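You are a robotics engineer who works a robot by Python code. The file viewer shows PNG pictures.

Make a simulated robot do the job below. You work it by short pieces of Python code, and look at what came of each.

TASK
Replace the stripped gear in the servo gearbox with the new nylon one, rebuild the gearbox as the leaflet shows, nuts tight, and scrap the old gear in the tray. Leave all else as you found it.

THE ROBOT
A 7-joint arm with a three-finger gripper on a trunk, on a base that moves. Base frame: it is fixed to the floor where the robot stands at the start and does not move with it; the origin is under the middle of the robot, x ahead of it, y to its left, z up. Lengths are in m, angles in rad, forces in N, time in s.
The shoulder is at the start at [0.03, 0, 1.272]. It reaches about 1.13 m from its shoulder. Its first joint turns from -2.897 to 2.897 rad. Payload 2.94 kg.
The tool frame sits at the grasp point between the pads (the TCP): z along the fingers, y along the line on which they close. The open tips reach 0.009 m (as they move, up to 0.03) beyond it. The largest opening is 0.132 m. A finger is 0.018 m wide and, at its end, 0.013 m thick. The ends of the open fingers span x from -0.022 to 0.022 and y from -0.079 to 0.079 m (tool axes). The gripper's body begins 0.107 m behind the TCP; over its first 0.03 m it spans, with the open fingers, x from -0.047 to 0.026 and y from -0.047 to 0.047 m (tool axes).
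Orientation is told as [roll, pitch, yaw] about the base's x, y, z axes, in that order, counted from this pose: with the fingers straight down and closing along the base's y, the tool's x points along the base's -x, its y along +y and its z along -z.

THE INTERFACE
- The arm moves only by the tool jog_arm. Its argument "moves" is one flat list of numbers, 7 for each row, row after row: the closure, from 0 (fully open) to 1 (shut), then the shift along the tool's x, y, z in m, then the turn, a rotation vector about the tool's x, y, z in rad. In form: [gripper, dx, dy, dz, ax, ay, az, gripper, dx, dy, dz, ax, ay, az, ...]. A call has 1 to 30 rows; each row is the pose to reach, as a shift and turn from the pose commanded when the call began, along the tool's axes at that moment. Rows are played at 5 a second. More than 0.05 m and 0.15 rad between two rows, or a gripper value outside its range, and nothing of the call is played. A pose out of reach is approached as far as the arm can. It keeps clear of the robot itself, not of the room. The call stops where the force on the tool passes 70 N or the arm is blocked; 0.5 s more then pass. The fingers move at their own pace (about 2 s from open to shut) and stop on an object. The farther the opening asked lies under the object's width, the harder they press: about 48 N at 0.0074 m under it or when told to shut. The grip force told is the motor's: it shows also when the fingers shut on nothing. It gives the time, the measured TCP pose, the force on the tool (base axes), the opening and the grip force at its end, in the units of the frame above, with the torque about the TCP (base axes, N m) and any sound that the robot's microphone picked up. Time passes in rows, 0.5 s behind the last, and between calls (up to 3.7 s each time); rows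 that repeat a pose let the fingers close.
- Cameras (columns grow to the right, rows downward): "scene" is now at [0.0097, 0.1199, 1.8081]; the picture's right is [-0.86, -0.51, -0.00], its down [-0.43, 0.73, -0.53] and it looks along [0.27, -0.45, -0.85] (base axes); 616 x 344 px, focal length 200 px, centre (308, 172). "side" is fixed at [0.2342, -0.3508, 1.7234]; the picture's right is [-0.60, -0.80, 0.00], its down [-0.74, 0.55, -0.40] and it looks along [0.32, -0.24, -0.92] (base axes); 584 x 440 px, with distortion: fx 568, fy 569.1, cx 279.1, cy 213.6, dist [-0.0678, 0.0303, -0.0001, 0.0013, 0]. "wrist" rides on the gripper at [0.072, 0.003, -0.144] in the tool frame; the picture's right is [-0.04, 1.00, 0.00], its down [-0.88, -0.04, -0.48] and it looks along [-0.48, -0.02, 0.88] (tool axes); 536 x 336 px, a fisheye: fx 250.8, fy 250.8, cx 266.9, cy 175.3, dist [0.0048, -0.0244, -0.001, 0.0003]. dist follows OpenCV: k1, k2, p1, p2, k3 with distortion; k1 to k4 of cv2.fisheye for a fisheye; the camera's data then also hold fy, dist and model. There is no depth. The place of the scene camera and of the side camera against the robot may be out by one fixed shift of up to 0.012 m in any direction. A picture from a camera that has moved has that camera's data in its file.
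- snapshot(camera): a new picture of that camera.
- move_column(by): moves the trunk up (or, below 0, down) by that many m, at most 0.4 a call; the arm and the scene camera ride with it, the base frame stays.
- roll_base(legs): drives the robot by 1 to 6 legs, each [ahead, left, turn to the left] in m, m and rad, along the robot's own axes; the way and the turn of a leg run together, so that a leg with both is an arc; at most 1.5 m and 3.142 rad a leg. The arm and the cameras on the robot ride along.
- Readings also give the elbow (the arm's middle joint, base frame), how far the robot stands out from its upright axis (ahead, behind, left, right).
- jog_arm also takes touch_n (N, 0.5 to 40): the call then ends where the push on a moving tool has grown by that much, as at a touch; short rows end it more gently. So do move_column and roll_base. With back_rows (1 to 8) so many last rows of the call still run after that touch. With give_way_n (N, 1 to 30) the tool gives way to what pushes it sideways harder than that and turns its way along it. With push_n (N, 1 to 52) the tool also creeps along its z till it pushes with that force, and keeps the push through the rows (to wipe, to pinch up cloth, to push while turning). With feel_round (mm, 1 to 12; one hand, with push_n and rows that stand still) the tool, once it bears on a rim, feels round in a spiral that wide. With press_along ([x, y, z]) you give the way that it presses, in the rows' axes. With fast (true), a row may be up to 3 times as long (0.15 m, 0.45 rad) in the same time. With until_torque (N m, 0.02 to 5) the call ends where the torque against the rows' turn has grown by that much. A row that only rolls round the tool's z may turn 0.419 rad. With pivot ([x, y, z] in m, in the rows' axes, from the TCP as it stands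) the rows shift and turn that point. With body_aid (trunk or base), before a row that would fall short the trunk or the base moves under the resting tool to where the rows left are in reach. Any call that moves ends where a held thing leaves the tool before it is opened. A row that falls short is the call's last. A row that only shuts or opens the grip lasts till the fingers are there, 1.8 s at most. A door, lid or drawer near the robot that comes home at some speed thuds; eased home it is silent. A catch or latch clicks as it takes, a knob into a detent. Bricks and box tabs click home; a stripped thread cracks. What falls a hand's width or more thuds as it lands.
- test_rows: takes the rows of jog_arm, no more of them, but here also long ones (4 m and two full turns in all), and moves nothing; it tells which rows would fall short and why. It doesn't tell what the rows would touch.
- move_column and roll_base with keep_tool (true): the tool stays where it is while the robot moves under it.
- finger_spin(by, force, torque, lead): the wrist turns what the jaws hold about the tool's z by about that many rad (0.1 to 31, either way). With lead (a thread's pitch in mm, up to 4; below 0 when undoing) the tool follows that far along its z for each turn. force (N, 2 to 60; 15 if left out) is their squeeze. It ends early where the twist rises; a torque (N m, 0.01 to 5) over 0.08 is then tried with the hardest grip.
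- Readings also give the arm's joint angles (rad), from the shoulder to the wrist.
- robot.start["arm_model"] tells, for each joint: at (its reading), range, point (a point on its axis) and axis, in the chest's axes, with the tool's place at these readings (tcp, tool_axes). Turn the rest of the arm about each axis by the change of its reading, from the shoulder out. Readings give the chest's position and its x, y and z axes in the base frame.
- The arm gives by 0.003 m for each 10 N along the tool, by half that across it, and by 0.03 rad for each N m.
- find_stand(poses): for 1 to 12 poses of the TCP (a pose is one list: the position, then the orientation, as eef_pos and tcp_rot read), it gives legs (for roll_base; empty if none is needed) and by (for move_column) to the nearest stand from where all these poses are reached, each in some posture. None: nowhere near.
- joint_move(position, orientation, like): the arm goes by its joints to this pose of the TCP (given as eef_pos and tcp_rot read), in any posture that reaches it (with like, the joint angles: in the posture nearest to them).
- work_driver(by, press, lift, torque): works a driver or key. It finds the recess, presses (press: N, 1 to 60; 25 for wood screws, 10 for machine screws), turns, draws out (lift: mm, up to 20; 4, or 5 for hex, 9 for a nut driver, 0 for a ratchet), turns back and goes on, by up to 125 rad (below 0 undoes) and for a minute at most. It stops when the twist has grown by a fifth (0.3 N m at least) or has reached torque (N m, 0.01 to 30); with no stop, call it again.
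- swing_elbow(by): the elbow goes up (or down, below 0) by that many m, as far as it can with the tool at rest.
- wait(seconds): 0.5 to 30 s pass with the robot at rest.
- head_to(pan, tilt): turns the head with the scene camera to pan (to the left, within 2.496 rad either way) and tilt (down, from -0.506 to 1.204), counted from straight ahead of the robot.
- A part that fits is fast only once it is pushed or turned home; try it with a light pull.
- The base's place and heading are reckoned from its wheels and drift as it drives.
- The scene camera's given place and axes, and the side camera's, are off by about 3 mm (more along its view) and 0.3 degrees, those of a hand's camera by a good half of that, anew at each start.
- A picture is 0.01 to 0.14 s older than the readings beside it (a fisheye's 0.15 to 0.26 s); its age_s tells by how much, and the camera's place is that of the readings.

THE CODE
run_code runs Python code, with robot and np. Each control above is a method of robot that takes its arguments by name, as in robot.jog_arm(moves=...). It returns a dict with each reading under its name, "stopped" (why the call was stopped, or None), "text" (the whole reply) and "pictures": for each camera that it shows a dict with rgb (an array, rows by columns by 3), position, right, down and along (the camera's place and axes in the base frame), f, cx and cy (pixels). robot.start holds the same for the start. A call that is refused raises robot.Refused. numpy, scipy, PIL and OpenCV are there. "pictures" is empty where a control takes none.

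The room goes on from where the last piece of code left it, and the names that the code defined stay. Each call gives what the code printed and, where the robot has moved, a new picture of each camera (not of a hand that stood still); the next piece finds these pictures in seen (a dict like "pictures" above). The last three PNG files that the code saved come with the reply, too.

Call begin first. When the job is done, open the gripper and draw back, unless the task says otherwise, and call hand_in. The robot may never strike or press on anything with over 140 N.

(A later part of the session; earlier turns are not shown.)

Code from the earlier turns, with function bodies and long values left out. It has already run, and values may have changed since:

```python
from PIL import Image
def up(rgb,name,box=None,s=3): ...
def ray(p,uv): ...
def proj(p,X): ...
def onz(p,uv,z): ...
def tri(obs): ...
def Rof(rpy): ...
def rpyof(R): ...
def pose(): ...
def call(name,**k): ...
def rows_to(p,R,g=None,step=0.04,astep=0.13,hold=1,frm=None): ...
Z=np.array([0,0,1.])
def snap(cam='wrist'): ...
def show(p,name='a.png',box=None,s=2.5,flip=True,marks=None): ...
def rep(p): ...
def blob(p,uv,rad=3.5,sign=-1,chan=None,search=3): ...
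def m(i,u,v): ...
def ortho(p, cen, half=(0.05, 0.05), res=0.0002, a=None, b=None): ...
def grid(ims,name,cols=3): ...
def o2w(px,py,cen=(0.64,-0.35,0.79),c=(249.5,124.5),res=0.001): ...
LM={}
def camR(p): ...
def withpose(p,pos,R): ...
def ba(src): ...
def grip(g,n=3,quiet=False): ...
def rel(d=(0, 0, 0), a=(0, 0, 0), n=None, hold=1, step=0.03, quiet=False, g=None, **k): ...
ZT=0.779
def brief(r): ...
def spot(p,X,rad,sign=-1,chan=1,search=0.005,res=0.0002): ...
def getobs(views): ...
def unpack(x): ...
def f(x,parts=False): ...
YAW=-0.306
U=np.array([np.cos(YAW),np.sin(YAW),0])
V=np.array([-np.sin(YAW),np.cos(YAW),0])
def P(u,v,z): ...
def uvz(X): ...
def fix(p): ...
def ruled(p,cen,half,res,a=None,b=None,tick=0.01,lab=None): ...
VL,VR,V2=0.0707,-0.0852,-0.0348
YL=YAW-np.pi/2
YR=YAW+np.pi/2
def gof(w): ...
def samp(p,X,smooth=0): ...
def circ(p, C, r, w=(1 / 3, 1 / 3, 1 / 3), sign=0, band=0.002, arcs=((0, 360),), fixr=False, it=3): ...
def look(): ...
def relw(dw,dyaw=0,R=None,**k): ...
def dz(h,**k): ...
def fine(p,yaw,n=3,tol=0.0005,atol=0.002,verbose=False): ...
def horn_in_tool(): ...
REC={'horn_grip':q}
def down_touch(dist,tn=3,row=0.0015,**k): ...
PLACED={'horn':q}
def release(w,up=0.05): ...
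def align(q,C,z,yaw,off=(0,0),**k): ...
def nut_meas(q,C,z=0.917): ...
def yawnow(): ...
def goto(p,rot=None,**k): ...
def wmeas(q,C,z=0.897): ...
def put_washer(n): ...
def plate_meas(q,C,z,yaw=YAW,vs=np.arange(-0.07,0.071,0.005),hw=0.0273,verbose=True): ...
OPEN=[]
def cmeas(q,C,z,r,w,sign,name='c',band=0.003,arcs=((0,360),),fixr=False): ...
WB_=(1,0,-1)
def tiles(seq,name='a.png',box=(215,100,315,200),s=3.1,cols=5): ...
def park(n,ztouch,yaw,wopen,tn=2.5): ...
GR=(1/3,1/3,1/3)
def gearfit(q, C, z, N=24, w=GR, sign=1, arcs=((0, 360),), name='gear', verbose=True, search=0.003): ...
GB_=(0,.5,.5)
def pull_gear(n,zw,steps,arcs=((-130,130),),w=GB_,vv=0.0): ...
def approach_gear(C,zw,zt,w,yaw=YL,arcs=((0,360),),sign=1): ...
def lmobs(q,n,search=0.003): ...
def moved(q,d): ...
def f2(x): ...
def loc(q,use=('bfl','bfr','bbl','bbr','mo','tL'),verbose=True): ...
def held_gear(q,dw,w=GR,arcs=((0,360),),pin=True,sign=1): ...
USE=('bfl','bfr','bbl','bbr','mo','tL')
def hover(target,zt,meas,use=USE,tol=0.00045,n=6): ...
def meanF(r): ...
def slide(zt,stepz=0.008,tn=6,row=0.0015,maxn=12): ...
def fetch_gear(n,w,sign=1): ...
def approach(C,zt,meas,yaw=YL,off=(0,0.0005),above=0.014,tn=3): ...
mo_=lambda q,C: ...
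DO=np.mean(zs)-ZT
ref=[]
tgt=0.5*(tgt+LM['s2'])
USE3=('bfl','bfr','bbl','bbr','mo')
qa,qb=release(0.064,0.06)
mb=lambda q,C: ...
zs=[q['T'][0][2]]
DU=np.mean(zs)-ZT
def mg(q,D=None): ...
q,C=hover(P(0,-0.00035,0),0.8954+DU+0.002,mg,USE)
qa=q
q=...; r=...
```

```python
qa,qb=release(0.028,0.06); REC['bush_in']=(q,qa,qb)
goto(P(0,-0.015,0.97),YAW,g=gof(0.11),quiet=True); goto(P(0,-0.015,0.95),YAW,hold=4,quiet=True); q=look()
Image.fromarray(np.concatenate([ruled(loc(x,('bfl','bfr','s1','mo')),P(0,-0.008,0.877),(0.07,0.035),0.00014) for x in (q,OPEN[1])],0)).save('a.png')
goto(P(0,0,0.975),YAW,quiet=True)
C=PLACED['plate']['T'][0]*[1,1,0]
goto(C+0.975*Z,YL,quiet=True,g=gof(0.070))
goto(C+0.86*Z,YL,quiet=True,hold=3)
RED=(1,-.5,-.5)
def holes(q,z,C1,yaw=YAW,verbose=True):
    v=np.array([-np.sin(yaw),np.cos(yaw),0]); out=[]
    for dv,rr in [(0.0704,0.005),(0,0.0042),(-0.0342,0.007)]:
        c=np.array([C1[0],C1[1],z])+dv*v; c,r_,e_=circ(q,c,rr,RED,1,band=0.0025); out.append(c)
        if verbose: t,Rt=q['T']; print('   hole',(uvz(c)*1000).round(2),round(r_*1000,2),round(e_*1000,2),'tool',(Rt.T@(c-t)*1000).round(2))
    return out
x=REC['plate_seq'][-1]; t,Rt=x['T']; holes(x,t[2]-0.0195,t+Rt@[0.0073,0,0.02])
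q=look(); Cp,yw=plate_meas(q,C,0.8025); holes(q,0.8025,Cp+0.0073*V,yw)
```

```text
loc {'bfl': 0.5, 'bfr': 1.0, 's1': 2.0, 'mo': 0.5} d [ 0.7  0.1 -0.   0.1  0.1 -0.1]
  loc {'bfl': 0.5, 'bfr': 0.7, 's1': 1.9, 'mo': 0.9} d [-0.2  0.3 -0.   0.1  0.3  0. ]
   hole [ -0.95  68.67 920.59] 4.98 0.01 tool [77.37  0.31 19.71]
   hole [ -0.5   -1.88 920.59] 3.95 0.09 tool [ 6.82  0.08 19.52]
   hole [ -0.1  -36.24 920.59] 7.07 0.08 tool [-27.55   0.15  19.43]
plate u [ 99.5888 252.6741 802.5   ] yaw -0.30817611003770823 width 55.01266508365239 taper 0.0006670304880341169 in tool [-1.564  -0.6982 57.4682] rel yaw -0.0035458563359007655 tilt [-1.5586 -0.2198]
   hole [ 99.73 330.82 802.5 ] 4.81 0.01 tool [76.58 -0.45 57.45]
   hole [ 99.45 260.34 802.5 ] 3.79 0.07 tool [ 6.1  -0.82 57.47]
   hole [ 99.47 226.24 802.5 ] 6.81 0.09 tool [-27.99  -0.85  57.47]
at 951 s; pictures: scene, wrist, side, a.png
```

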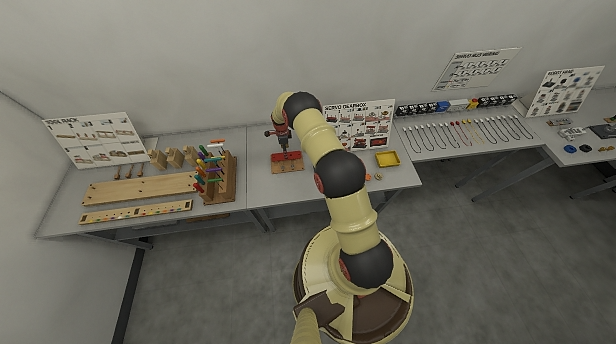

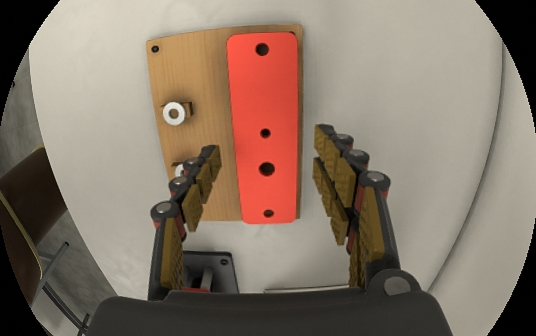

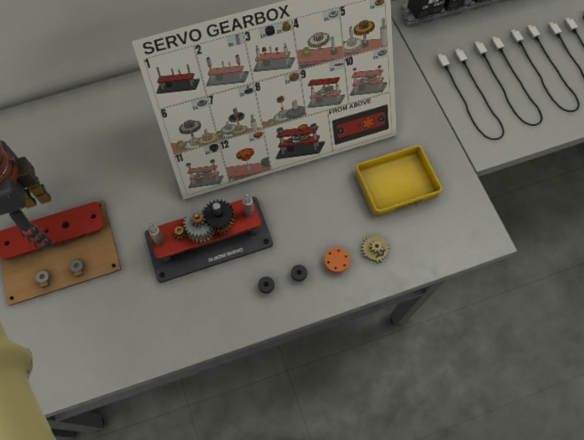

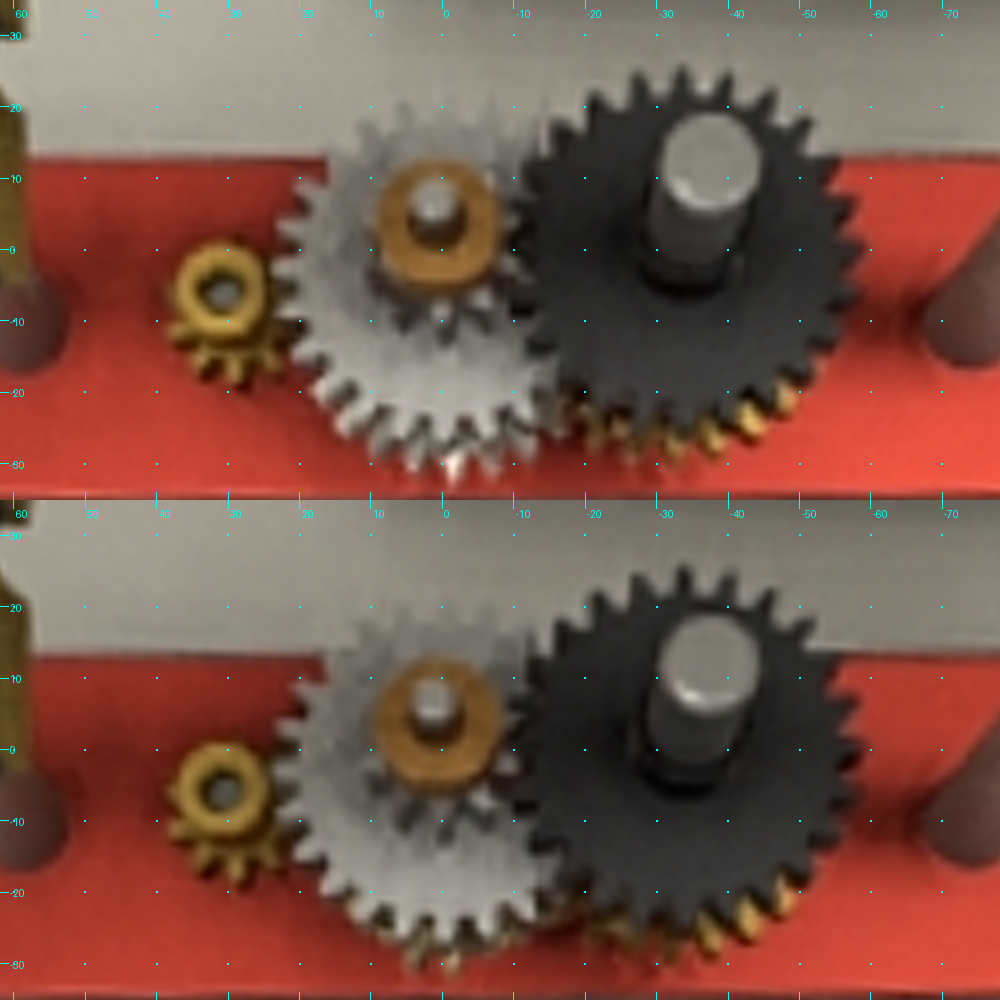

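```python
def mp(q,C):
    h=holes(q,0.8025,C,-0.308,verbose=False); t,Rt=q['T']; print('  s1 hole in tool',(Rt.T@(h[1]-t)*1000).round(2),'rel yaw',np.arctan2(*(Rt.T@(h[0]-h[2]))[[1,0]]).round(4)); return h[1]
r,q,C=approach(Cp+0.0073*V,0.8222,mp,yaw=YL-0.002,off=(0.0068,0.0002))
assert not r['stopped']
zs=[q['T'][0][2]]
r=grip(gof(0.060),quiet=True); zs.append(look()['T'][0][2]); r=grip(gof(0.051),quiet=True); zs.append(look()['T'][0][2]); r=grip(gof(0.046))
q=look(); zs.append(q['T'][0][2]); print(zs); mp(q,C); DP=np.mean(zs)-0.8025
dz(0.02,n=4,quiet=True)
goto(pose()[0]*[1,1,0]+0.975*Z,quiet=True,step=0.03)
goto(P(0,-0.0066,0.975),YL+0.002,quiet=True,step=0.03)
goto(P(0,-0.0066,0.947),YL+0.002,hold=3,step=0.01)
q=look(); t,Rt=q['T']; h=holes(q,t[2]-DP,t+Rt@[0.0068,0,DP])
tiles([q,REC['plate_seq'][-1]],box=(205,15,330,265),s=4)
```

```text
s1 hole in tool [ 6.12 -0.81 57.47] rel yaw 0.0037
  s1 hole in tool [ 6.74  0.84 34.26] rel yaw 0.0036
t 954.4 pos [0.7684, -0.2444, 0.8215] rot [0.0, -0.001, -1.875] F [0.0, 0.6, -0.3] T [-0.02, 0.02, 0.04] open 0.0698 grip 0.0 
   > mean force: [0.38, -0.29, -0.34]
  s1 hole in tool [ 7.38 -1.13 19.42] rel yaw 0.0031
  tcp [0.1014 0.2535 0.8219]
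  s1 hole in tool [ 6.9   0.06 20.74] rel yaw 0.0029
  tcp [0.1004 0.2533 0.8233]
  s1 hole in tool [ 6.84 -0.09 20.74] rel yaw 0.0027
  tcp [0.1005 0.2532 0.8233]
  s1 hole in tool [ 6.72  1.03 19.67] rel yaw 0.0027
  tcp [0.099  0.2529 0.8222]
t 960.3 pos [0.7659, -0.2445, 0.8229] rot [0.002, 0.005, -1.881] F [-0.8, 1.6, 4.6] T [0.31, -0.16, 0.07] open 0.0557 grip 46.2 
   > mean force: [-0.2, 0.05, 2.68]
[np.float64(0.8221735403543218), np.float64(0.8220882411771107), np.float64(0.8224634002482001), np.float64(0.8224734767093254)]
  s1 hole in tool [ 6.68  0.04 20.01] rel yaw -0.0006
t 968.3 pos [0.5932, -0.4635, 0.9449] rot [-0.001, -0.001, -1.881] F [0.0, 0.2, -1.7] T [0.02, 0.01, 0.0] open 0.0557 grip 47.1 
   > mean force: [0.18, -0.28, -1.96]
   hole [  0.7   69.7  925.64] 4.97 0.09 tool [77.48  0.16 19.7 ]
   hole [  0.28  -0.84 925.64] 3.99 0.0 tool [ 6.94  0.02 19.79]
   hole [  0.2  -35.1  925.64] 7.11 0.08 tool [-27.33   0.08  19.83]
at 968 s; pictures: scene, wrist, side, a.png
```

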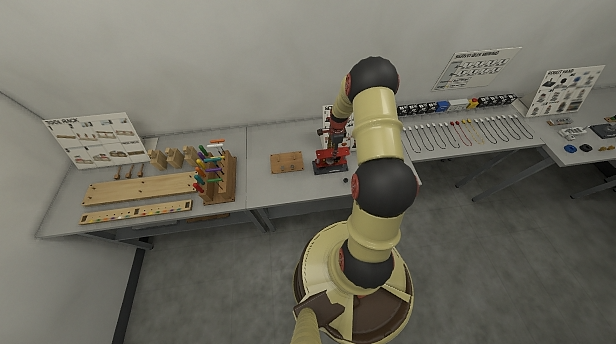

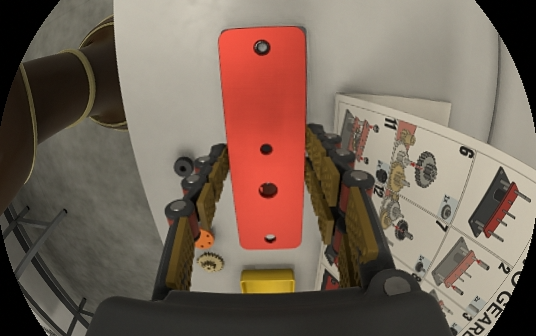

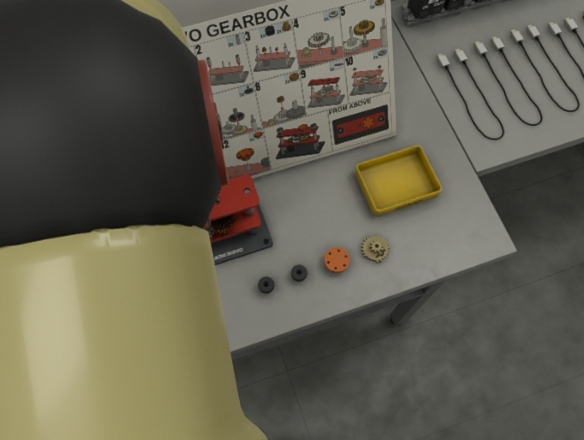

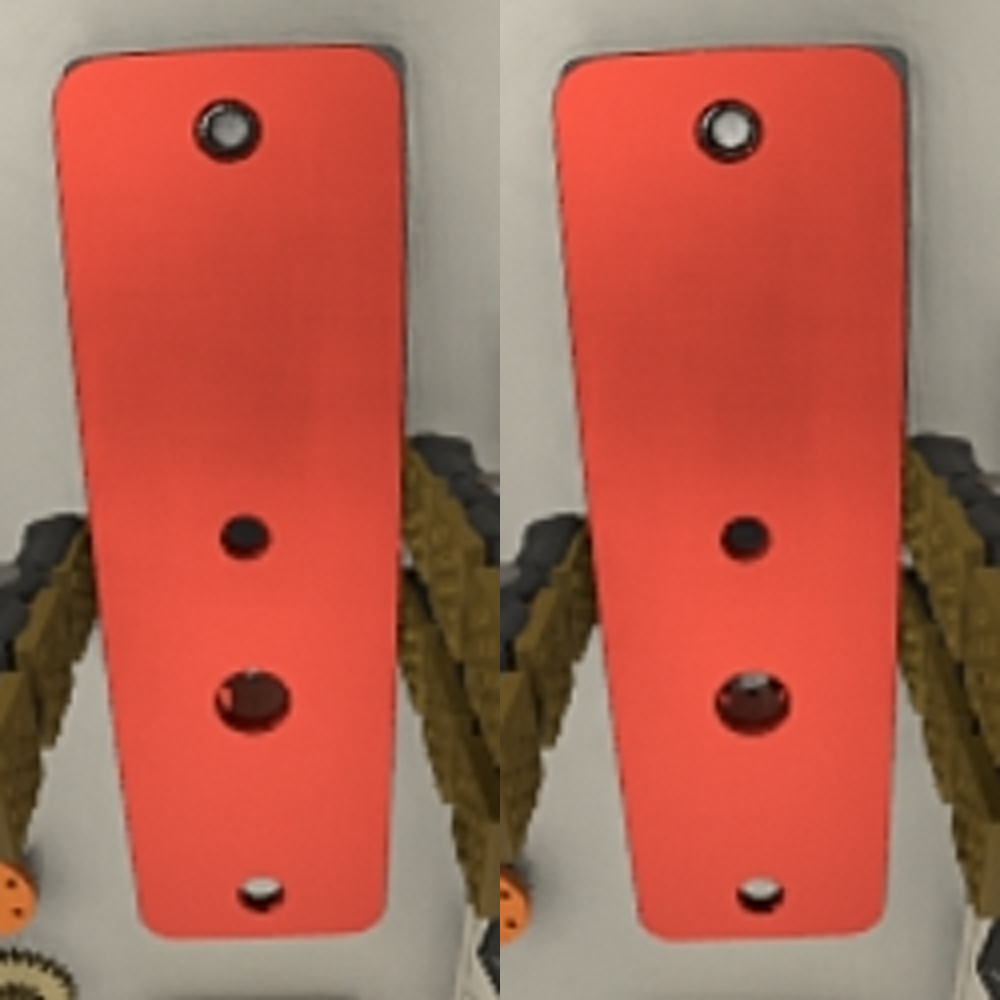

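```python
def plate_err(q):
    t,Rt=q['T']; h=holes(q,t[2]-DP,t+Rt@[0.0068,0,DP],verbose=False)
    Xs,sc=spot(q,LM['tL'],0.0030,1,chan=2,search=0.003)
    d=uvz(Xs)-uvz(h[0]); slope=((h[0]-h[2])@U)/0.1046
    # error at the plate's middle
    e=np.array([d[0]+slope*0.077,d[1]]); print('  stud-hole',(d[:2]*1000).round(2),'slope',round(slope,4),'mid err',(e*1000).round(2),'z',round(t[2],4),'tilt',(rpyof(Rt)[:2]*1000).round(1),'stud',(uvz(Xs)*1000).round(1))
    return e,slope
for x in REC['plate_seq'][2:]: plate_err(x)
print('now')
for i in range(6):
    q=look(); e,sl=plate_err(q); t,Rt=q['T']; ez=0.9395-t[2]
    if np.hypot(*e)<0.0005 and abs(sl)<0.003 and abs(ez)<0.0012: break
    rel(Rt.T@((e[0]*U+e[1]*V)*0.6+(ez if abs(ez)>0.0012 else 0)*Z),Rt.T@(Z*sl*0.6),hold=2,step=0.003,quiet=True,touch_n=3)
r=rel((0,0,0.008),n=8,hold=2,touch_n=5)
q=look(); plate_err(q); tiles([q,REC['plate_seq'][4]],box=(205,15,330,265),s=4)
```

```text
stud-hole [0.43 0.59] slope -0.0023 mid err [0.25 0.59] z 0.9253 tilt [4.5 3.6] stud [ -0.4  69.6 911.4]
  stud-hole [0.44 0.58] slope -0.0036 mid err [0.17 0.58] z 0.9292 tilt [4.8 2.8] stud [  0.3  71.4 911.4]
  stud-hole [0.44 0.58] slope -0.0066 mid err [-0.07  0.58] z 0.9322 tilt [1.9 3.4] stud [  0.5  70.2 911.4]
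  stud-hole [0.33 1.36] slope -0.0069 mid err [-0.2   1.36] z 0.9371 tilt [2.1 2.9] stud [ -0.5  71.1 911.4]
  stud-hole [0.4  0.33] slope -0.0082 mid err [-0.23  0.33] z 0.9401 tilt [2.1 2.7] stud [ -0.6  69.  911.4]
now
  stud-hole [0.45 0.15] slope 0.0047 mid err [0.81 0.15] z 0.9454 tilt [-0.5 -1.3] stud [  1.1  69.9 911.4]
  stud-hole [-0.75  0.43] slope -0.0068 mid err [-1.28  0.43] z 0.9401 tilt [-1.2 -0.1] stud [ -0.2  71.  911.4]
  stud-hole [ 0.53 -0.69] slope 0.0034 mid err [ 0.79 -0.69] z 0.9408 tilt [-3.9  1.1] stud [ -0.4  70.6 911.4]
  stud-hole [-1.2   0.23] slope 0.0041 mid err [-0.88  0.23] z 0.9379 tilt [-4.3  1.3] stud [  0.2  71.  911.4]
  stud-hole [0.6  0.04] slope -0.0052 mid err [0.2  0.04] z 0.9406 tilt [-4.8 -0.4] stud [  0.2  70.9 911.4]
  stud-hole [0.01 0.  ] slope -0.0052 mid err [-0.39  0.  ] z 0.9406 tilt [-4.6 -0.3] stud [ -0.4  70.8 911.4]
t 975.5 pos [0.5929, -0.4623, 0.9328] rot [0.005, 0.003, -1.878] F [1.2, 2.4, -1.7] T [0.07, -0.04, 0.06] open 0.0557 grip 46.4 
   > mean force: [0.3, 2.22, -0.94]
  stud-hole [-0.42  0.51] slope 0.0018 mid err [-0.28  0.51] z 0.9324 tilt [3.4 2.5] stud [ -0.3  70.9 911.4]
at 976 s; pictures: scene, wrist, side, a.png
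```

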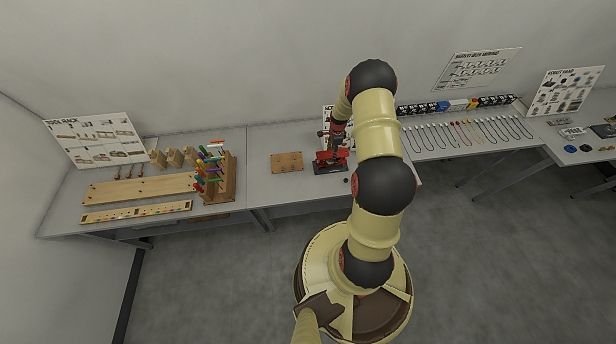

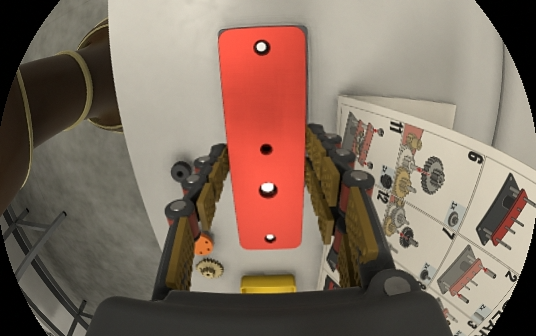

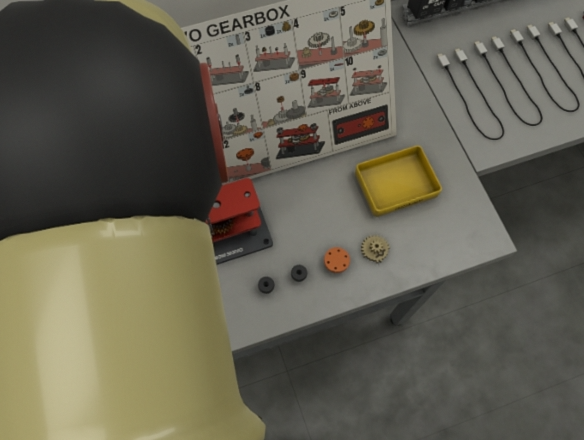

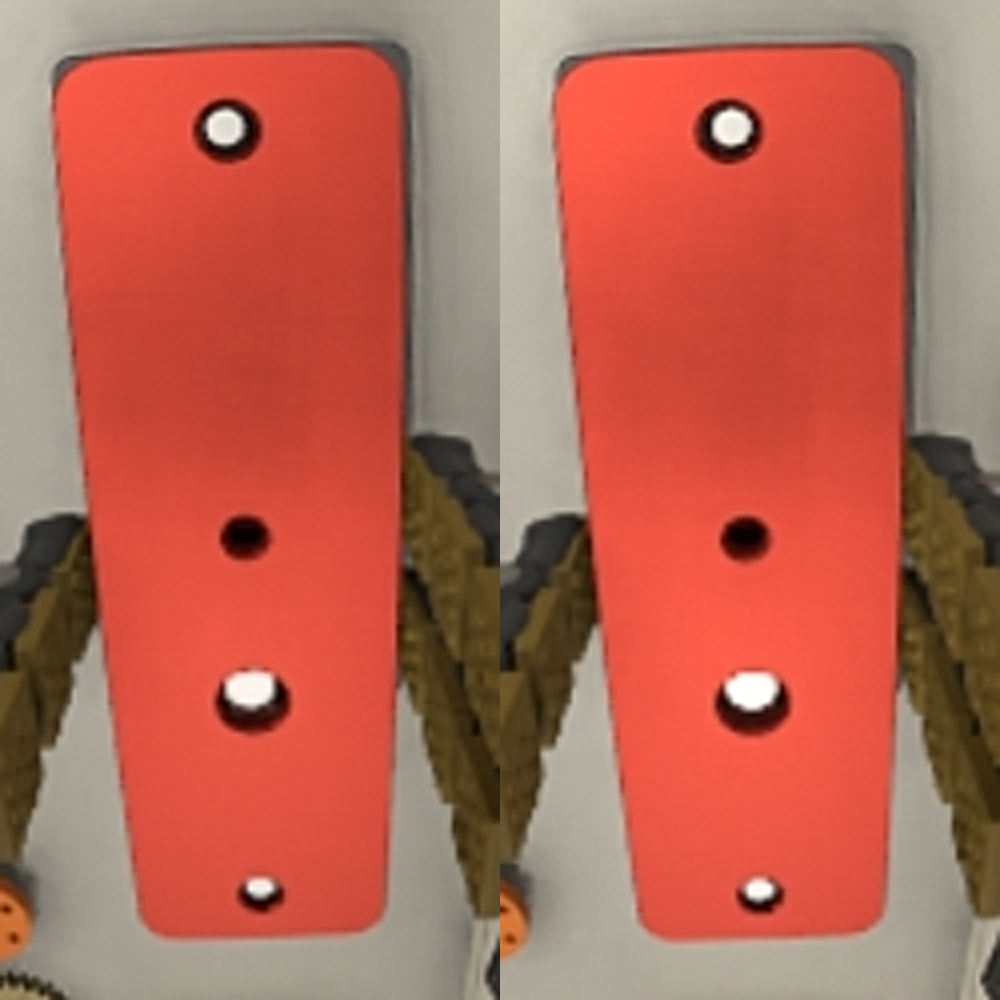

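```python
r=slide(0.9165,stepz=0.005,row=0.001,tn=6)
if not r['stopped']: r=down_touch(0.006,tn=5,row=0.0007)
q=look(); plate_err(q); print('top',q['T'][0][2]-DP)
tiles([q,REC['plate_grip']],box=(205,15,330,265),s=4)
```

```text
z 0.9271 F [-1.41  0.41 -1.38] T [0.01, 0.02, 0.07]
  z 0.9221 F [-0.77  0.23 -1.39] T [0.01, 0.01, -0.03]
  z 0.9169 F [-0.07  0.11 -1.8 ] T [0.0, -0.01, 0.04]
t 983.0 pos [0.5941, -0.4624, 0.9156] rot [0.003, 0.001, -1.88] F [-0.3, 0.1, -0.2] T [0.16, -0.03, 0.06] open 0.0557 grip 47.1 STOP
   > stopped in row 8: the force on the tool changed by as much as was asked; the commanded pose now lies on the row's line, as far along as the tool got
  stud-hole [-0.45 -0.06] slope 0.0021 mid err [-0.29 -0.06] z 0.9155 tilt [2.8 1. ] stud [ -0.   70.3 911.4]
top 0.8956970359938502
at 983 s; pictures: scene, wrist, side, a.png
```

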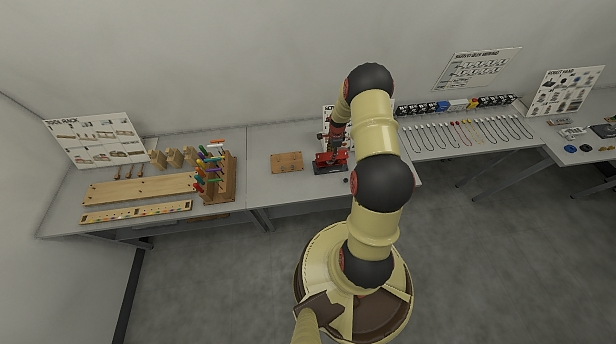

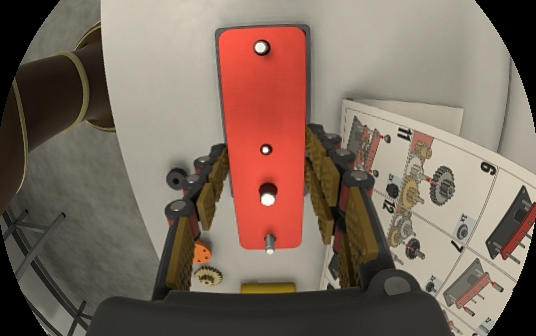

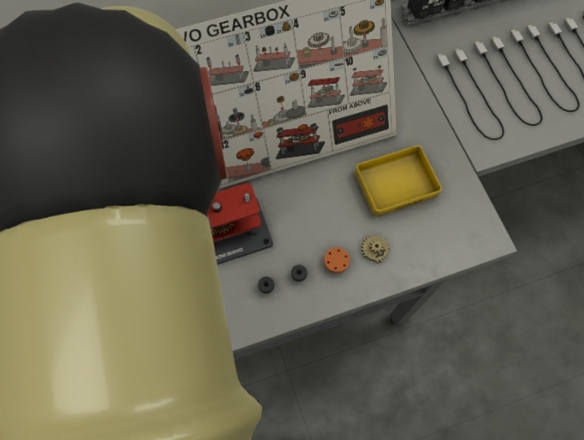

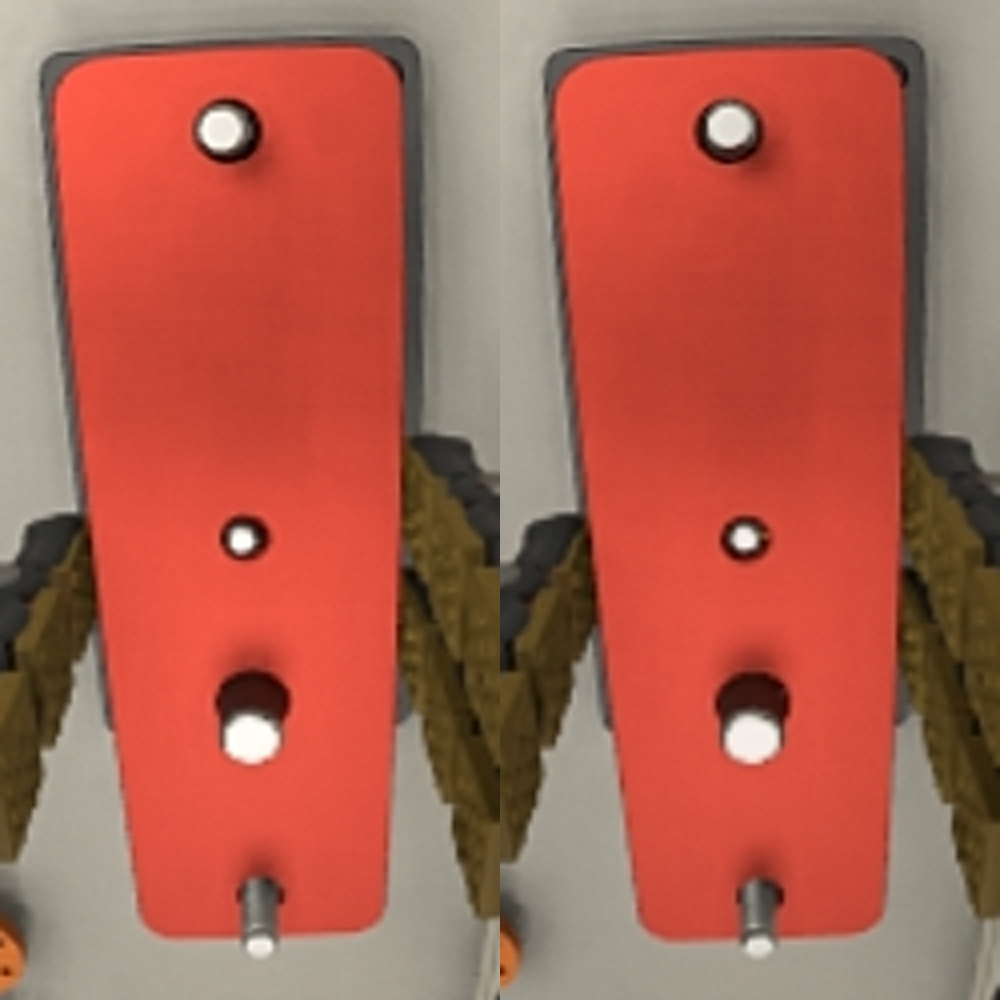

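```python
qa,qb=release(0.070,0.06); REC['plate_in']=(q,qa,qb)
tiles([qa,qb],'b.png',box=(205,15,330,265),s=3)
def fetch_washer(n):
    C=PLACED[n]['T'][0]*[1,1,0]
    goto(pose()[0]*[1,1,0]+0.975*Z,quiet=True)
    goto(C+0.975*Z,YAW,quiet=True,g=gof(0.032))
    goto(C+0.86*Z,YAW,quiet=True,hold=3)
    mw=lambda q,C: cmeas(q,C,0.7985,0.0107,(-0.5,0,1),-1,'washer',band=0.004)
    r,q,C=approach(C,0.8245,mw,yaw=YAW,off=(0,0.0005),above=0.012,tn=2)
    assert not r['stopped']
    zs=[q['T'][0][2]]
    r=grip(gof(0.026),quiet=True); zs.append(look()['T'][0][2]); r=grip(gof(0.016))
    q=look(); zs.append(q['T'][0][2]); D=np.mean(zs)-0.7985; print(zs,D); mw(q,C); qa=q
    dz(0.015,n=4,hold=3,quiet=True); qb=look()
    goto(pose()[0]*[1,1,0]+0.975*Z,quiet=True,step=0.03)
    return D,qa,qb
DW,qa,qb=fetch_washer('wL')
goto(P(0,VL,0.975),YL,quiet=True,step=0.03,astep=0.1)
goto(P(0,VL,0.955),YL,hold=3,step=0.01)
def mg(q):
    t,Rt=q['T']; C0=t+Rt@np.array([0,0.0005,DW]); return cmeas(q,C0,C0[2],0.0107,GB_,-1,'washer',band=0.002)
q=loc(look(),('bfl','bbl')); mg(q)
tiles([qa,qb,q],box=(220,100,315,200),s=5)
```

```text
washer [ 20.81 283.26 798.5 ] r 10.65 e 0.14 in tool [ 1.82 -1.1  60.17] tilt [ 1.5 -1.5]
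washer [ 21.05 283.58 798.5 ] r 10.85 e 0.13 in tool [-2.08 -1.11 40.4 ] tilt [ 1.9 -1.5]
t 995.3 pos [0.6984, -0.1929, 0.8247] rot [0.002, -0.001, -0.306] F [-0.2, 0.1, 0.2] T [0.0, 0.01, -0.01] open 0.0321 grip 0.0 
   > mean force: [-0.11, -0.35, -0.11]
washer [ 20.12 281.95 798.5 ] r 10.82 e 0.13 in tool [-0.92 -0.12 26.36] tilt [ 1.7 -1.5]
  tcp [0.0192 0.282  0.8249]
washer [ 20.18 282.01 798.5 ] r 10.83 e 0.12 in tool [-0.89 -0.1  26.36] tilt [ 1.7 -1.5]
  tcp [0.0193 0.2821 0.8249]
washer [ 20.   283.45 798.5 ] r 10.88 e 0.14 in tool [-0.91  1.01 26.19] tilt [ 1.5 -2.3]
  tcp [0.019  0.2824 0.8247]
washer [ 20.28 282.1  798.5 ] r 10.82 e 0.11 in tool [ 0.71 -0.3  25.94] tilt [ 1.2 -1.8]
  tcp [0.0209 0.2824 0.8244]
t 1000.0 pos [0.7002, -0.1924, 0.8244] rot [-0.004, 0.002, -0.304] F [-0.2, 0.4, -0.2] T [-0.03, 0.0, -0.03] open 0.0213 grip 22.6 
   > mean force: [-0.29, 0.06, -0.02]
[np.float64(0.8244436339999528), np.float64(0.8235158500666189), np.float64(0.8241273515643821)] 0.0255289452103179
washer [ 19.96 282.99 798.5 ] r 10.89 e 0.17 in tool [ 0.93  0.73 25.63] tilt [-3.9  1.4]
t 1008.9 pos [0.6161, -0.3888, 0.9561] rot [0.003, 0.006, -1.88] F [-0.2, -0.2, 0.1] T [0.0, -0.03, 0.04] open 0.0213 grip 22.1 
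   > mean force: [-0.38, 0.17, -0.25]
  loc {'bfl': 0.6, 'bbl': 0.2} d [ 0.1 -0.4 -0.  -0.2 -0.   0. ]
washer [  0.13  70.63 930.77] r 10.66 e 0.1 in tool [ 0.67  0.58 25.53] tilt [2.3 5.3]
at 1009 s; pictures: scene, wrist, side, b.png, a.png
```

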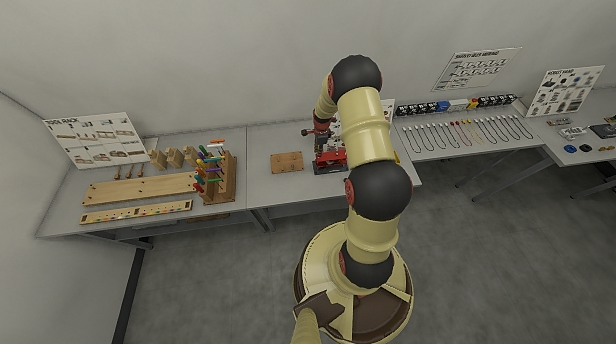

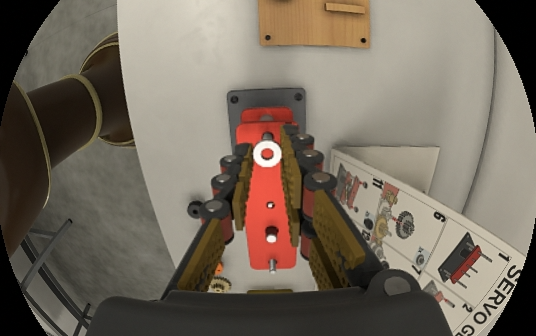

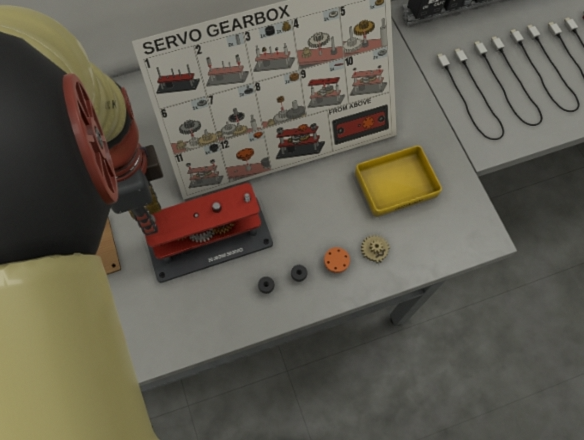

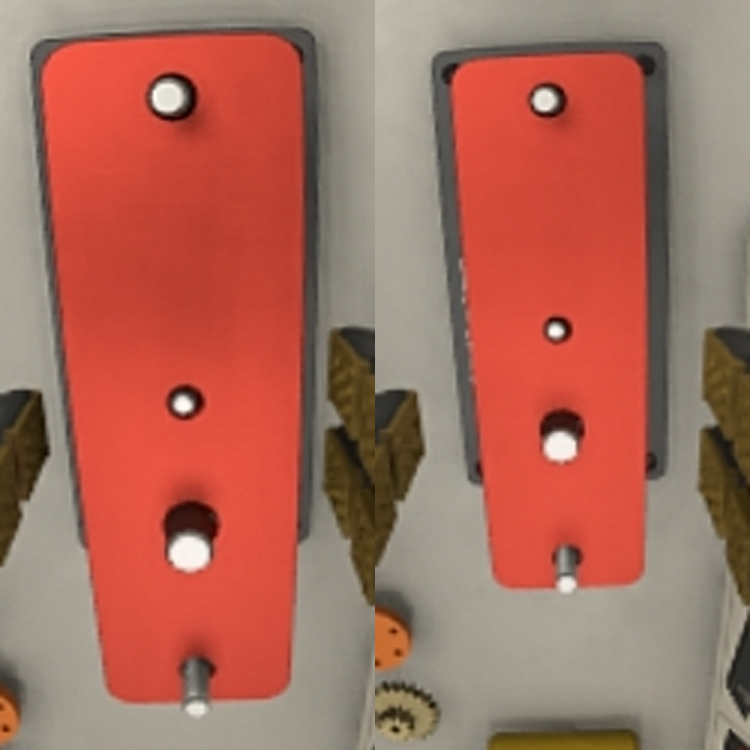

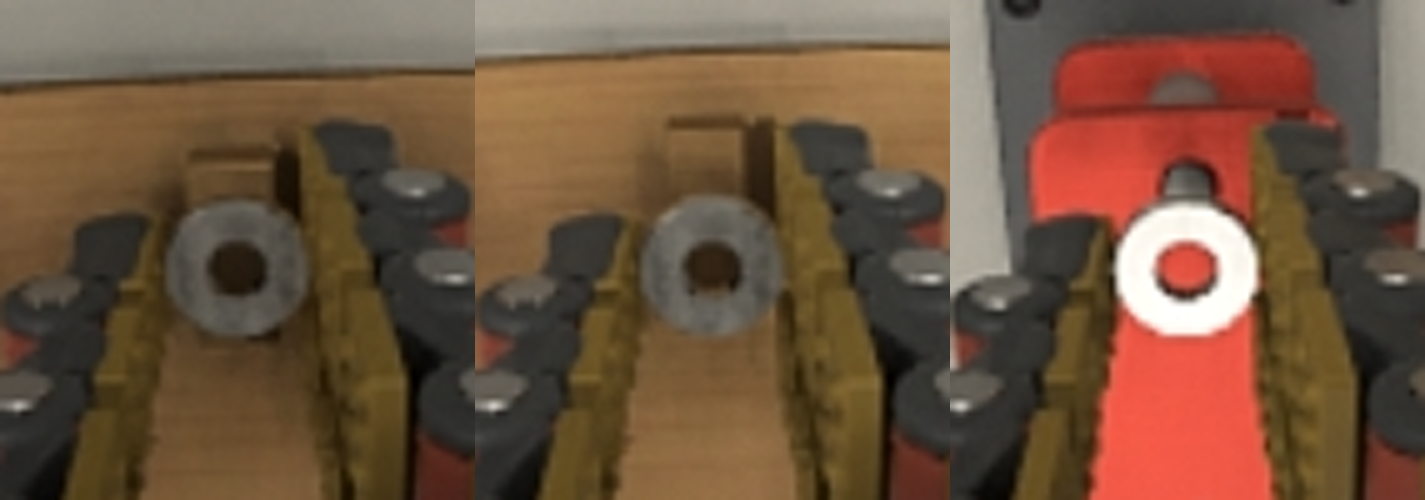

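```python
def put_on_stud(tgt,use):
    q,C=hover(tgt,0.9114+0.003+DW+0.002,mg,use)
    qa=q
    r=rel((0,0,0.008),n=8,hold=2,touch_n=3); qb=look()
    if not r['stopped']:
        r=slide(0.9275,stepz=0.005,row=0.001,tn=4)
        if not r['stopped']: r=down_touch(0.006,tn=2,row=0.0007)
    q=loc(look(),use); mg(q); print('tcp z',q['T'][0][2])
    tiles([qa,qb,q],box=(220,100,315,200),s=5)
    return r,q
r,q=put_on_stud(LM['tL']-0.0002*V,('bfl','bbl'))
```

```text
washer [  0.13  70.62 930.77] r 10.68 e 0.1 in tool [ 0.68  0.58 25.53] tilt [2.3 5.3]
   -> err U,V,z [  0.07  -0.2  -14.36]
washer [  0.1   70.77 916.08] r 10.69 e 0.1 in tool [ 0.67  0.56 25.53] tilt [ 1.3 -3.4]
   -> err U,V,z [ 0.1  -0.35  0.32]
t 1012.5 pos [0.6165, -0.3879, 0.9329] rot [0.003, -0.004, -1.879] F [-0.2, 0.1, 0.2] T [0.01, -0.01, 0.01] open 0.0213 grip 22.9 
   > mean force: [-0.31, -0.26, -0.05]
  z 0.9269 F [-0.16 -0.21 -0.19] T [0.01, -0.01, -0.03]
t 1016.2 pos [0.6155, -0.387, 0.9238] rot [0.003, -0.004, -1.879] F [-0.4, 0.2, -0.6] T [-0.01, 0.0, 0.01] open 0.0213 grip 21.9 STOP
   > stopped in row 8: the force on the tool changed by as much as was asked; the commanded pose now lies on the row's line, as far along as the tool got
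  loc {'bfl': 1.2, 'bbl': 0.5} d [ 0.1 -0.8 -0.  -0.2 -0.   0.1]
washer [  0.11  71.15 898.48] r 10.71 e 0.11 in tool [ 0.71  0.55 25.53] tilt [ 2.2 -3.6]
tcp z 0.9240092347664213
at 1016 s; pictures: scene, wrist, side, a.png
```

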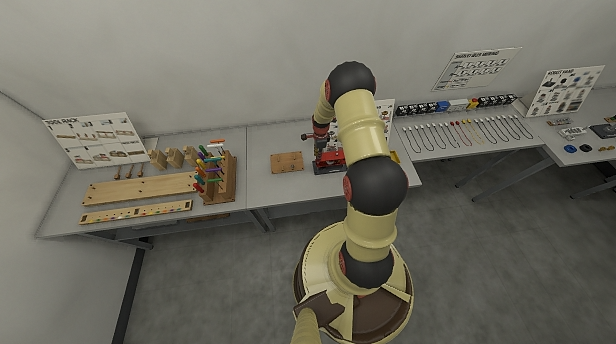

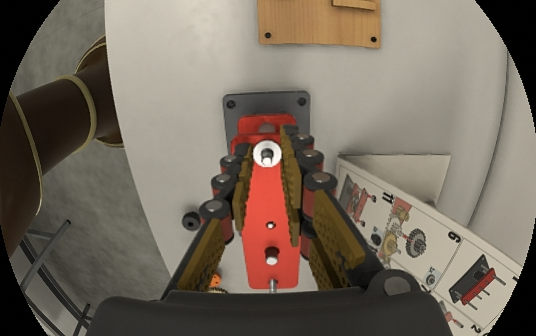

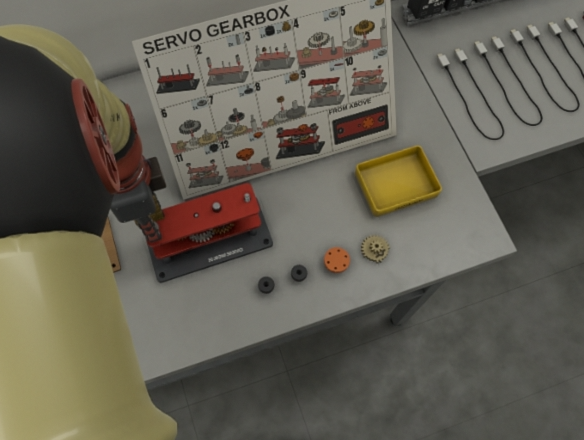

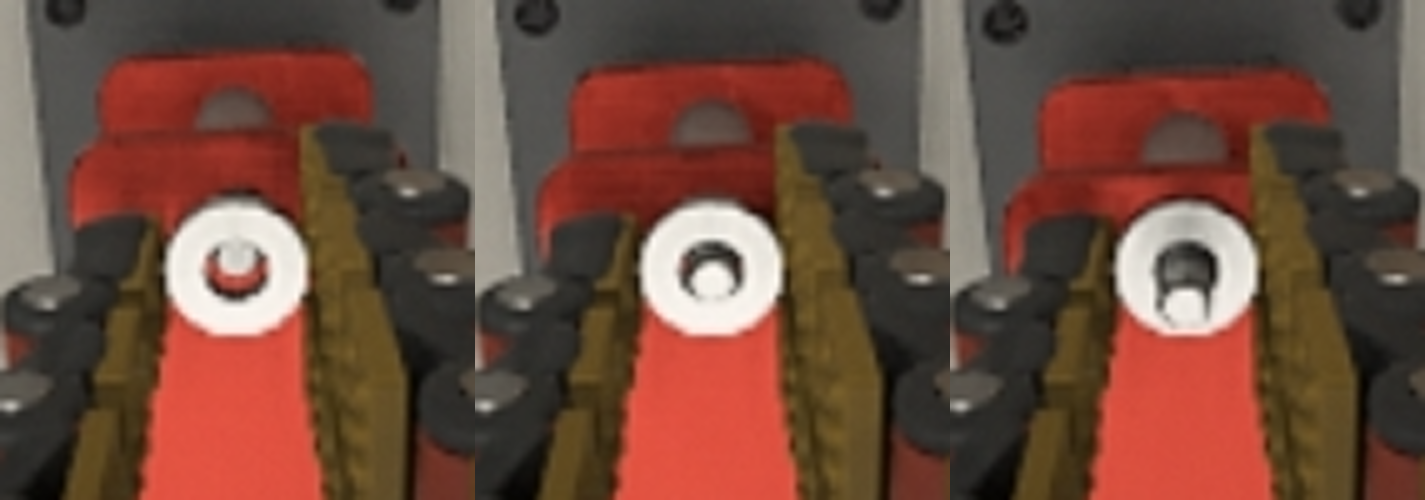

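```python
qa,qb=release(0.030,0.05); tiles([qa,qb],'b.png',box=(220,90,315,190),s=4)
DW,qa,qb=fetch_washer('wR')
goto(P(0,0.05,0.975),YAW,quiet=True,step=0.03)
goto(P(0,-0.0843,0.975),YR,quiet=True,step=0.03,astep=0.1)
goto(P(0,-0.0843,0.955),YR,hold=3,step=0.01)
q=loc(look(),('bfr','bbr')); mg(q)
r,q=put_on_stud(P(0.0002,-0.0841,0),('bfr','bbr'))
```

```text
washer [ 20.82 223.54 798.5 ] r 10.73 e 0.13 in tool [ 0.89  0.07 60.84] tilt [-2.3  1.4]
washer [ 20.66 222.85 798.5 ] r 10.88 e 0.12 in tool [-0.86  0.02 38.87] tilt [-3.2  1.5]
t 1028.7 pos [0.6823, -0.2486, 0.8252] rot [-0.002, 0.002, -0.307] F [-0.3, 0.3, 0.3] T [0.0, -0.02, 0.0] open 0.032 grip 0.0 
   > mean force: [0.37, -0.31, 0.49]
washer [ 21.73 223.79 798.5 ] r 10.83 e 0.14 in tool [-0.82  0.56 25.74] tilt [-2.1  1.9]
  tcp [0.021  0.2233 0.8242]
t 1031.3 pos [0.6815, -0.2509, 0.8243] rot [0.002, -0.005, -0.297] F [-0.2, 0.8, 0.8] T [0.02, -0.02, -0.01] open 0.0213 grip 21.7 
   > mean force: [-0.09, 0.01, 0.15]
[np.float64(0.8242449800956562), np.float64(0.8242592488814624), np.float64(0.8242705588411823)] 0.025758262606100257
washer [ 22.23 221.62 798.5 ] r 10.84 e 0.14 in tool [-0.83  0.55 25.78] tilt [ 2. -5.]
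t 1041.8 pos [0.5714, -0.537, 0.9533] rot [0.005, 0.008, 1.263] F [-0.4, 1.0, -1.1] T [-0.02, 0.03, -0.01] open 0.0213 grip 21.3 
   > mean force: [0.17, -0.2, -0.24]
  loc {'bfr': 0.4, 'bbr': 0.4} d [ 0.8  0.7  0.1  0.2 -0.2  0. ]
washer [  1.43 -83.4  928.01] r 10.57 e 0.1 in tool [-0.74  0.56 25.75] tilt [4.3 7.4]
washer [  1.4  -83.4  928.01] r 10.58 e 0.1 in tool [-0.74  0.58 25.75] tilt [4.3 7.4]
   -> err U,V,z [ -1.2   -0.7  -11.61]
washer [  0.26 -83.54 915.48] r 10.64 e 0.11 in tool [-0.7   0.57 25.75] tilt [4.  6.6]
   -> err U,V,z [-0.06 -0.56  0.93]
washer [  0.31 -83.42 915.58] r 10.64 e 0.11 in tool [-0.7   0.61 25.75] tilt [4.  6.5]
   -> err U,V,z [-0.11 -0.68  0.82]
washer [ -0.24 -83.75 916.02] r 10.63 e 0.11 in tool [-0.67  0.59 25.75] tilt [4.7 6.8]
   -> err U,V,z [ 0.44 -0.35  0.38]
washer [  0.09 -84.24 916.83] r 10.65 e 0.1 in tool [-0.69  0.62 25.75] tilt [4.5 7.9]
   -> err U,V,z [ 0.11  0.14 -0.43]
t 1047.5 pos [0.5704, -0.5391, 0.9381] rot [0.01, 0.005, 1.264] F [-0.5, 2.0, 0.3] T [0.02, 0.02, 0.02] open 0.0213 grip 21.3 STOP
   > stopped in row 8: the force on the tool changed by as much as was asked; the commanded pose now lies on the row's line, as far along as the tool got
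  loc {'bfr': 0.5, 'bbr': 0.2} d [ 0.4  0.2 -0.   0.1 -0.1 -0. ]
washer [  0.8  -84.71 911.95] r 10.6 e 0.1 in tool [-0.72  0.57 25.76] tilt [7.9 4.6]
tcp z 0.9377012749093391
at 1047 s; pictures: scene, wrist, side, b.png, a.png
```

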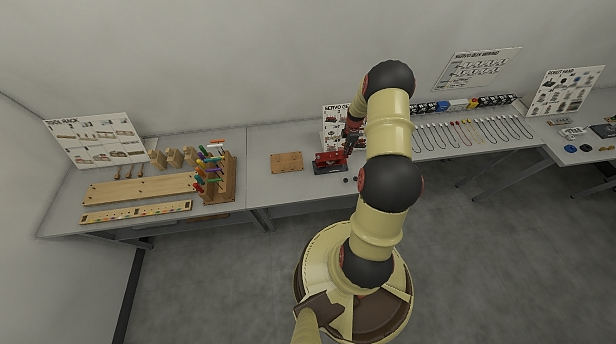

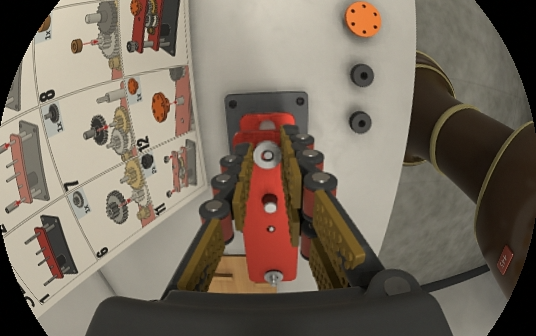

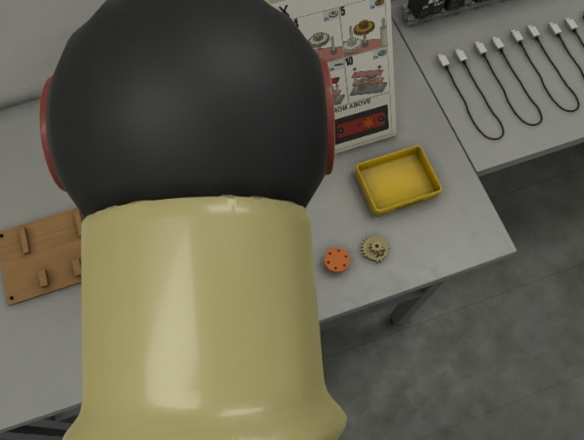

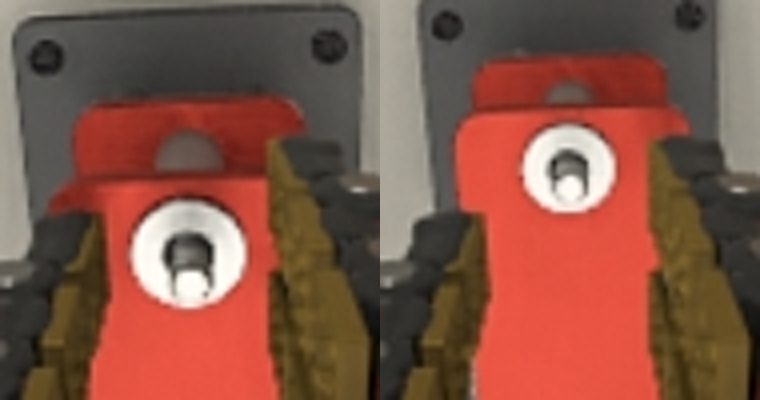

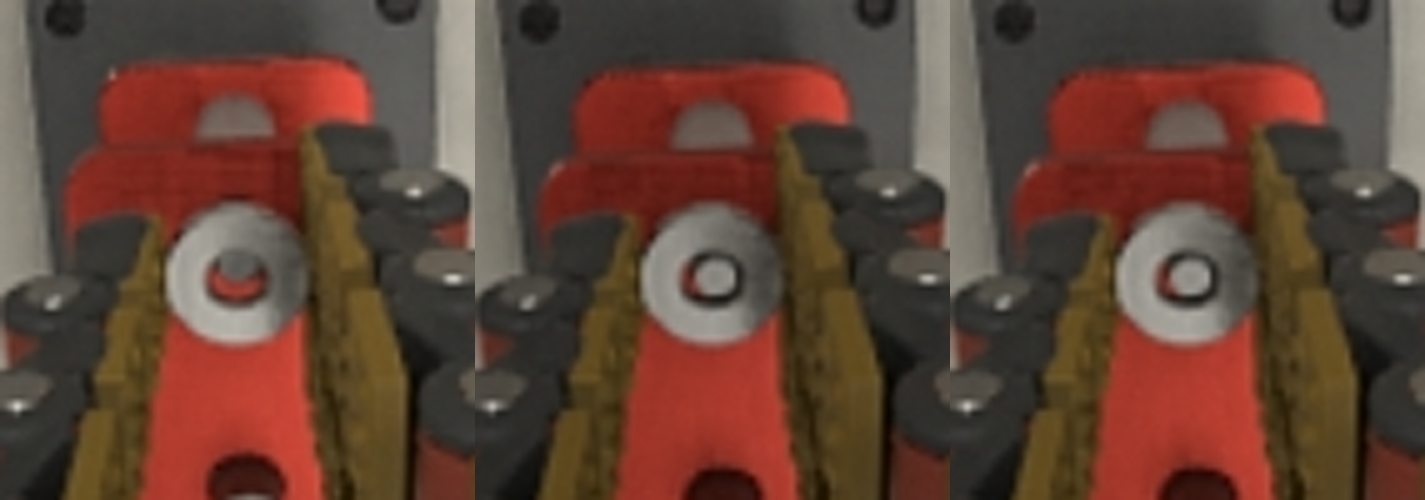

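```python
r=relw(-0.0005*U+0.0005*V,hold=2)
q=loc(look(),('bfr','bbr')); mg(q); qa=q
r=slide(0.9275,stepz=0.004,row=0.001,tn=4)
if not r['stopped']: r=down_touch(0.006,tn=2,row=0.0007)
q=loc(look(),('bfr','bbr')); mg(q); print('tcp z',q['T'][0][2])
tiles([qa,q],box=(220,100,315,200),s=5)
```

```text
t 1048.1 pos [0.5706, -0.539, 0.9354] rot [0.004, 0.008, 1.265] F [0.1, 0.0, 0.4] T [0.0, 0.0, 0.01] open 0.0213 grip 21.4 
   > mean force: [0.02, -0.04, -0.37]
  loc {'bfr': 0.2, 'bbr': 0.5} d [ 0.6  1.   0.2  0.2 -0.2  0. ]
washer [  0.27 -84.11 910.3 ] r 10.64 e 0.1 in tool [-0.67  0.6  25.75] tilt [4.1 7.6]
  z 0.9345 F [-0.02  2.07  0.33] T [0.03, 0.02, 0.03]
  z 0.9299 F [-0.18  0.42 -0.08] T [0.0, 0.0, 0.0]
  z 0.9278 F [-0.11 -0.1  -0.1 ] T [0.0, -0.02, 0.03]
t 1053.9 pos [0.569, -0.5375, 0.923] rot [0.005, 0.005, 1.264] F [-1.1, -0.3, 0.1] T [0.0, 0.05, -0.01] open 0.0213 grip 21.7 STOP
   > stopped in row 8: the force on the tool changed by as much as was asked; the commanded pose now lies on the row's line, as far along as the tool got
  loc {'bfr': 0.5, 'bbr': 0.2} d [ 0.6  0.4  0.   0.1 -0.2  0. ]
washer [  0.36 -83.76 897.84] r 10.79 e 0.1 in tool [-0.5   0.71 25.76] tilt [5.4 5.7]
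tcp z 0.9235923340743901
at 1054 s; pictures: scene, wrist, side, a.png
```

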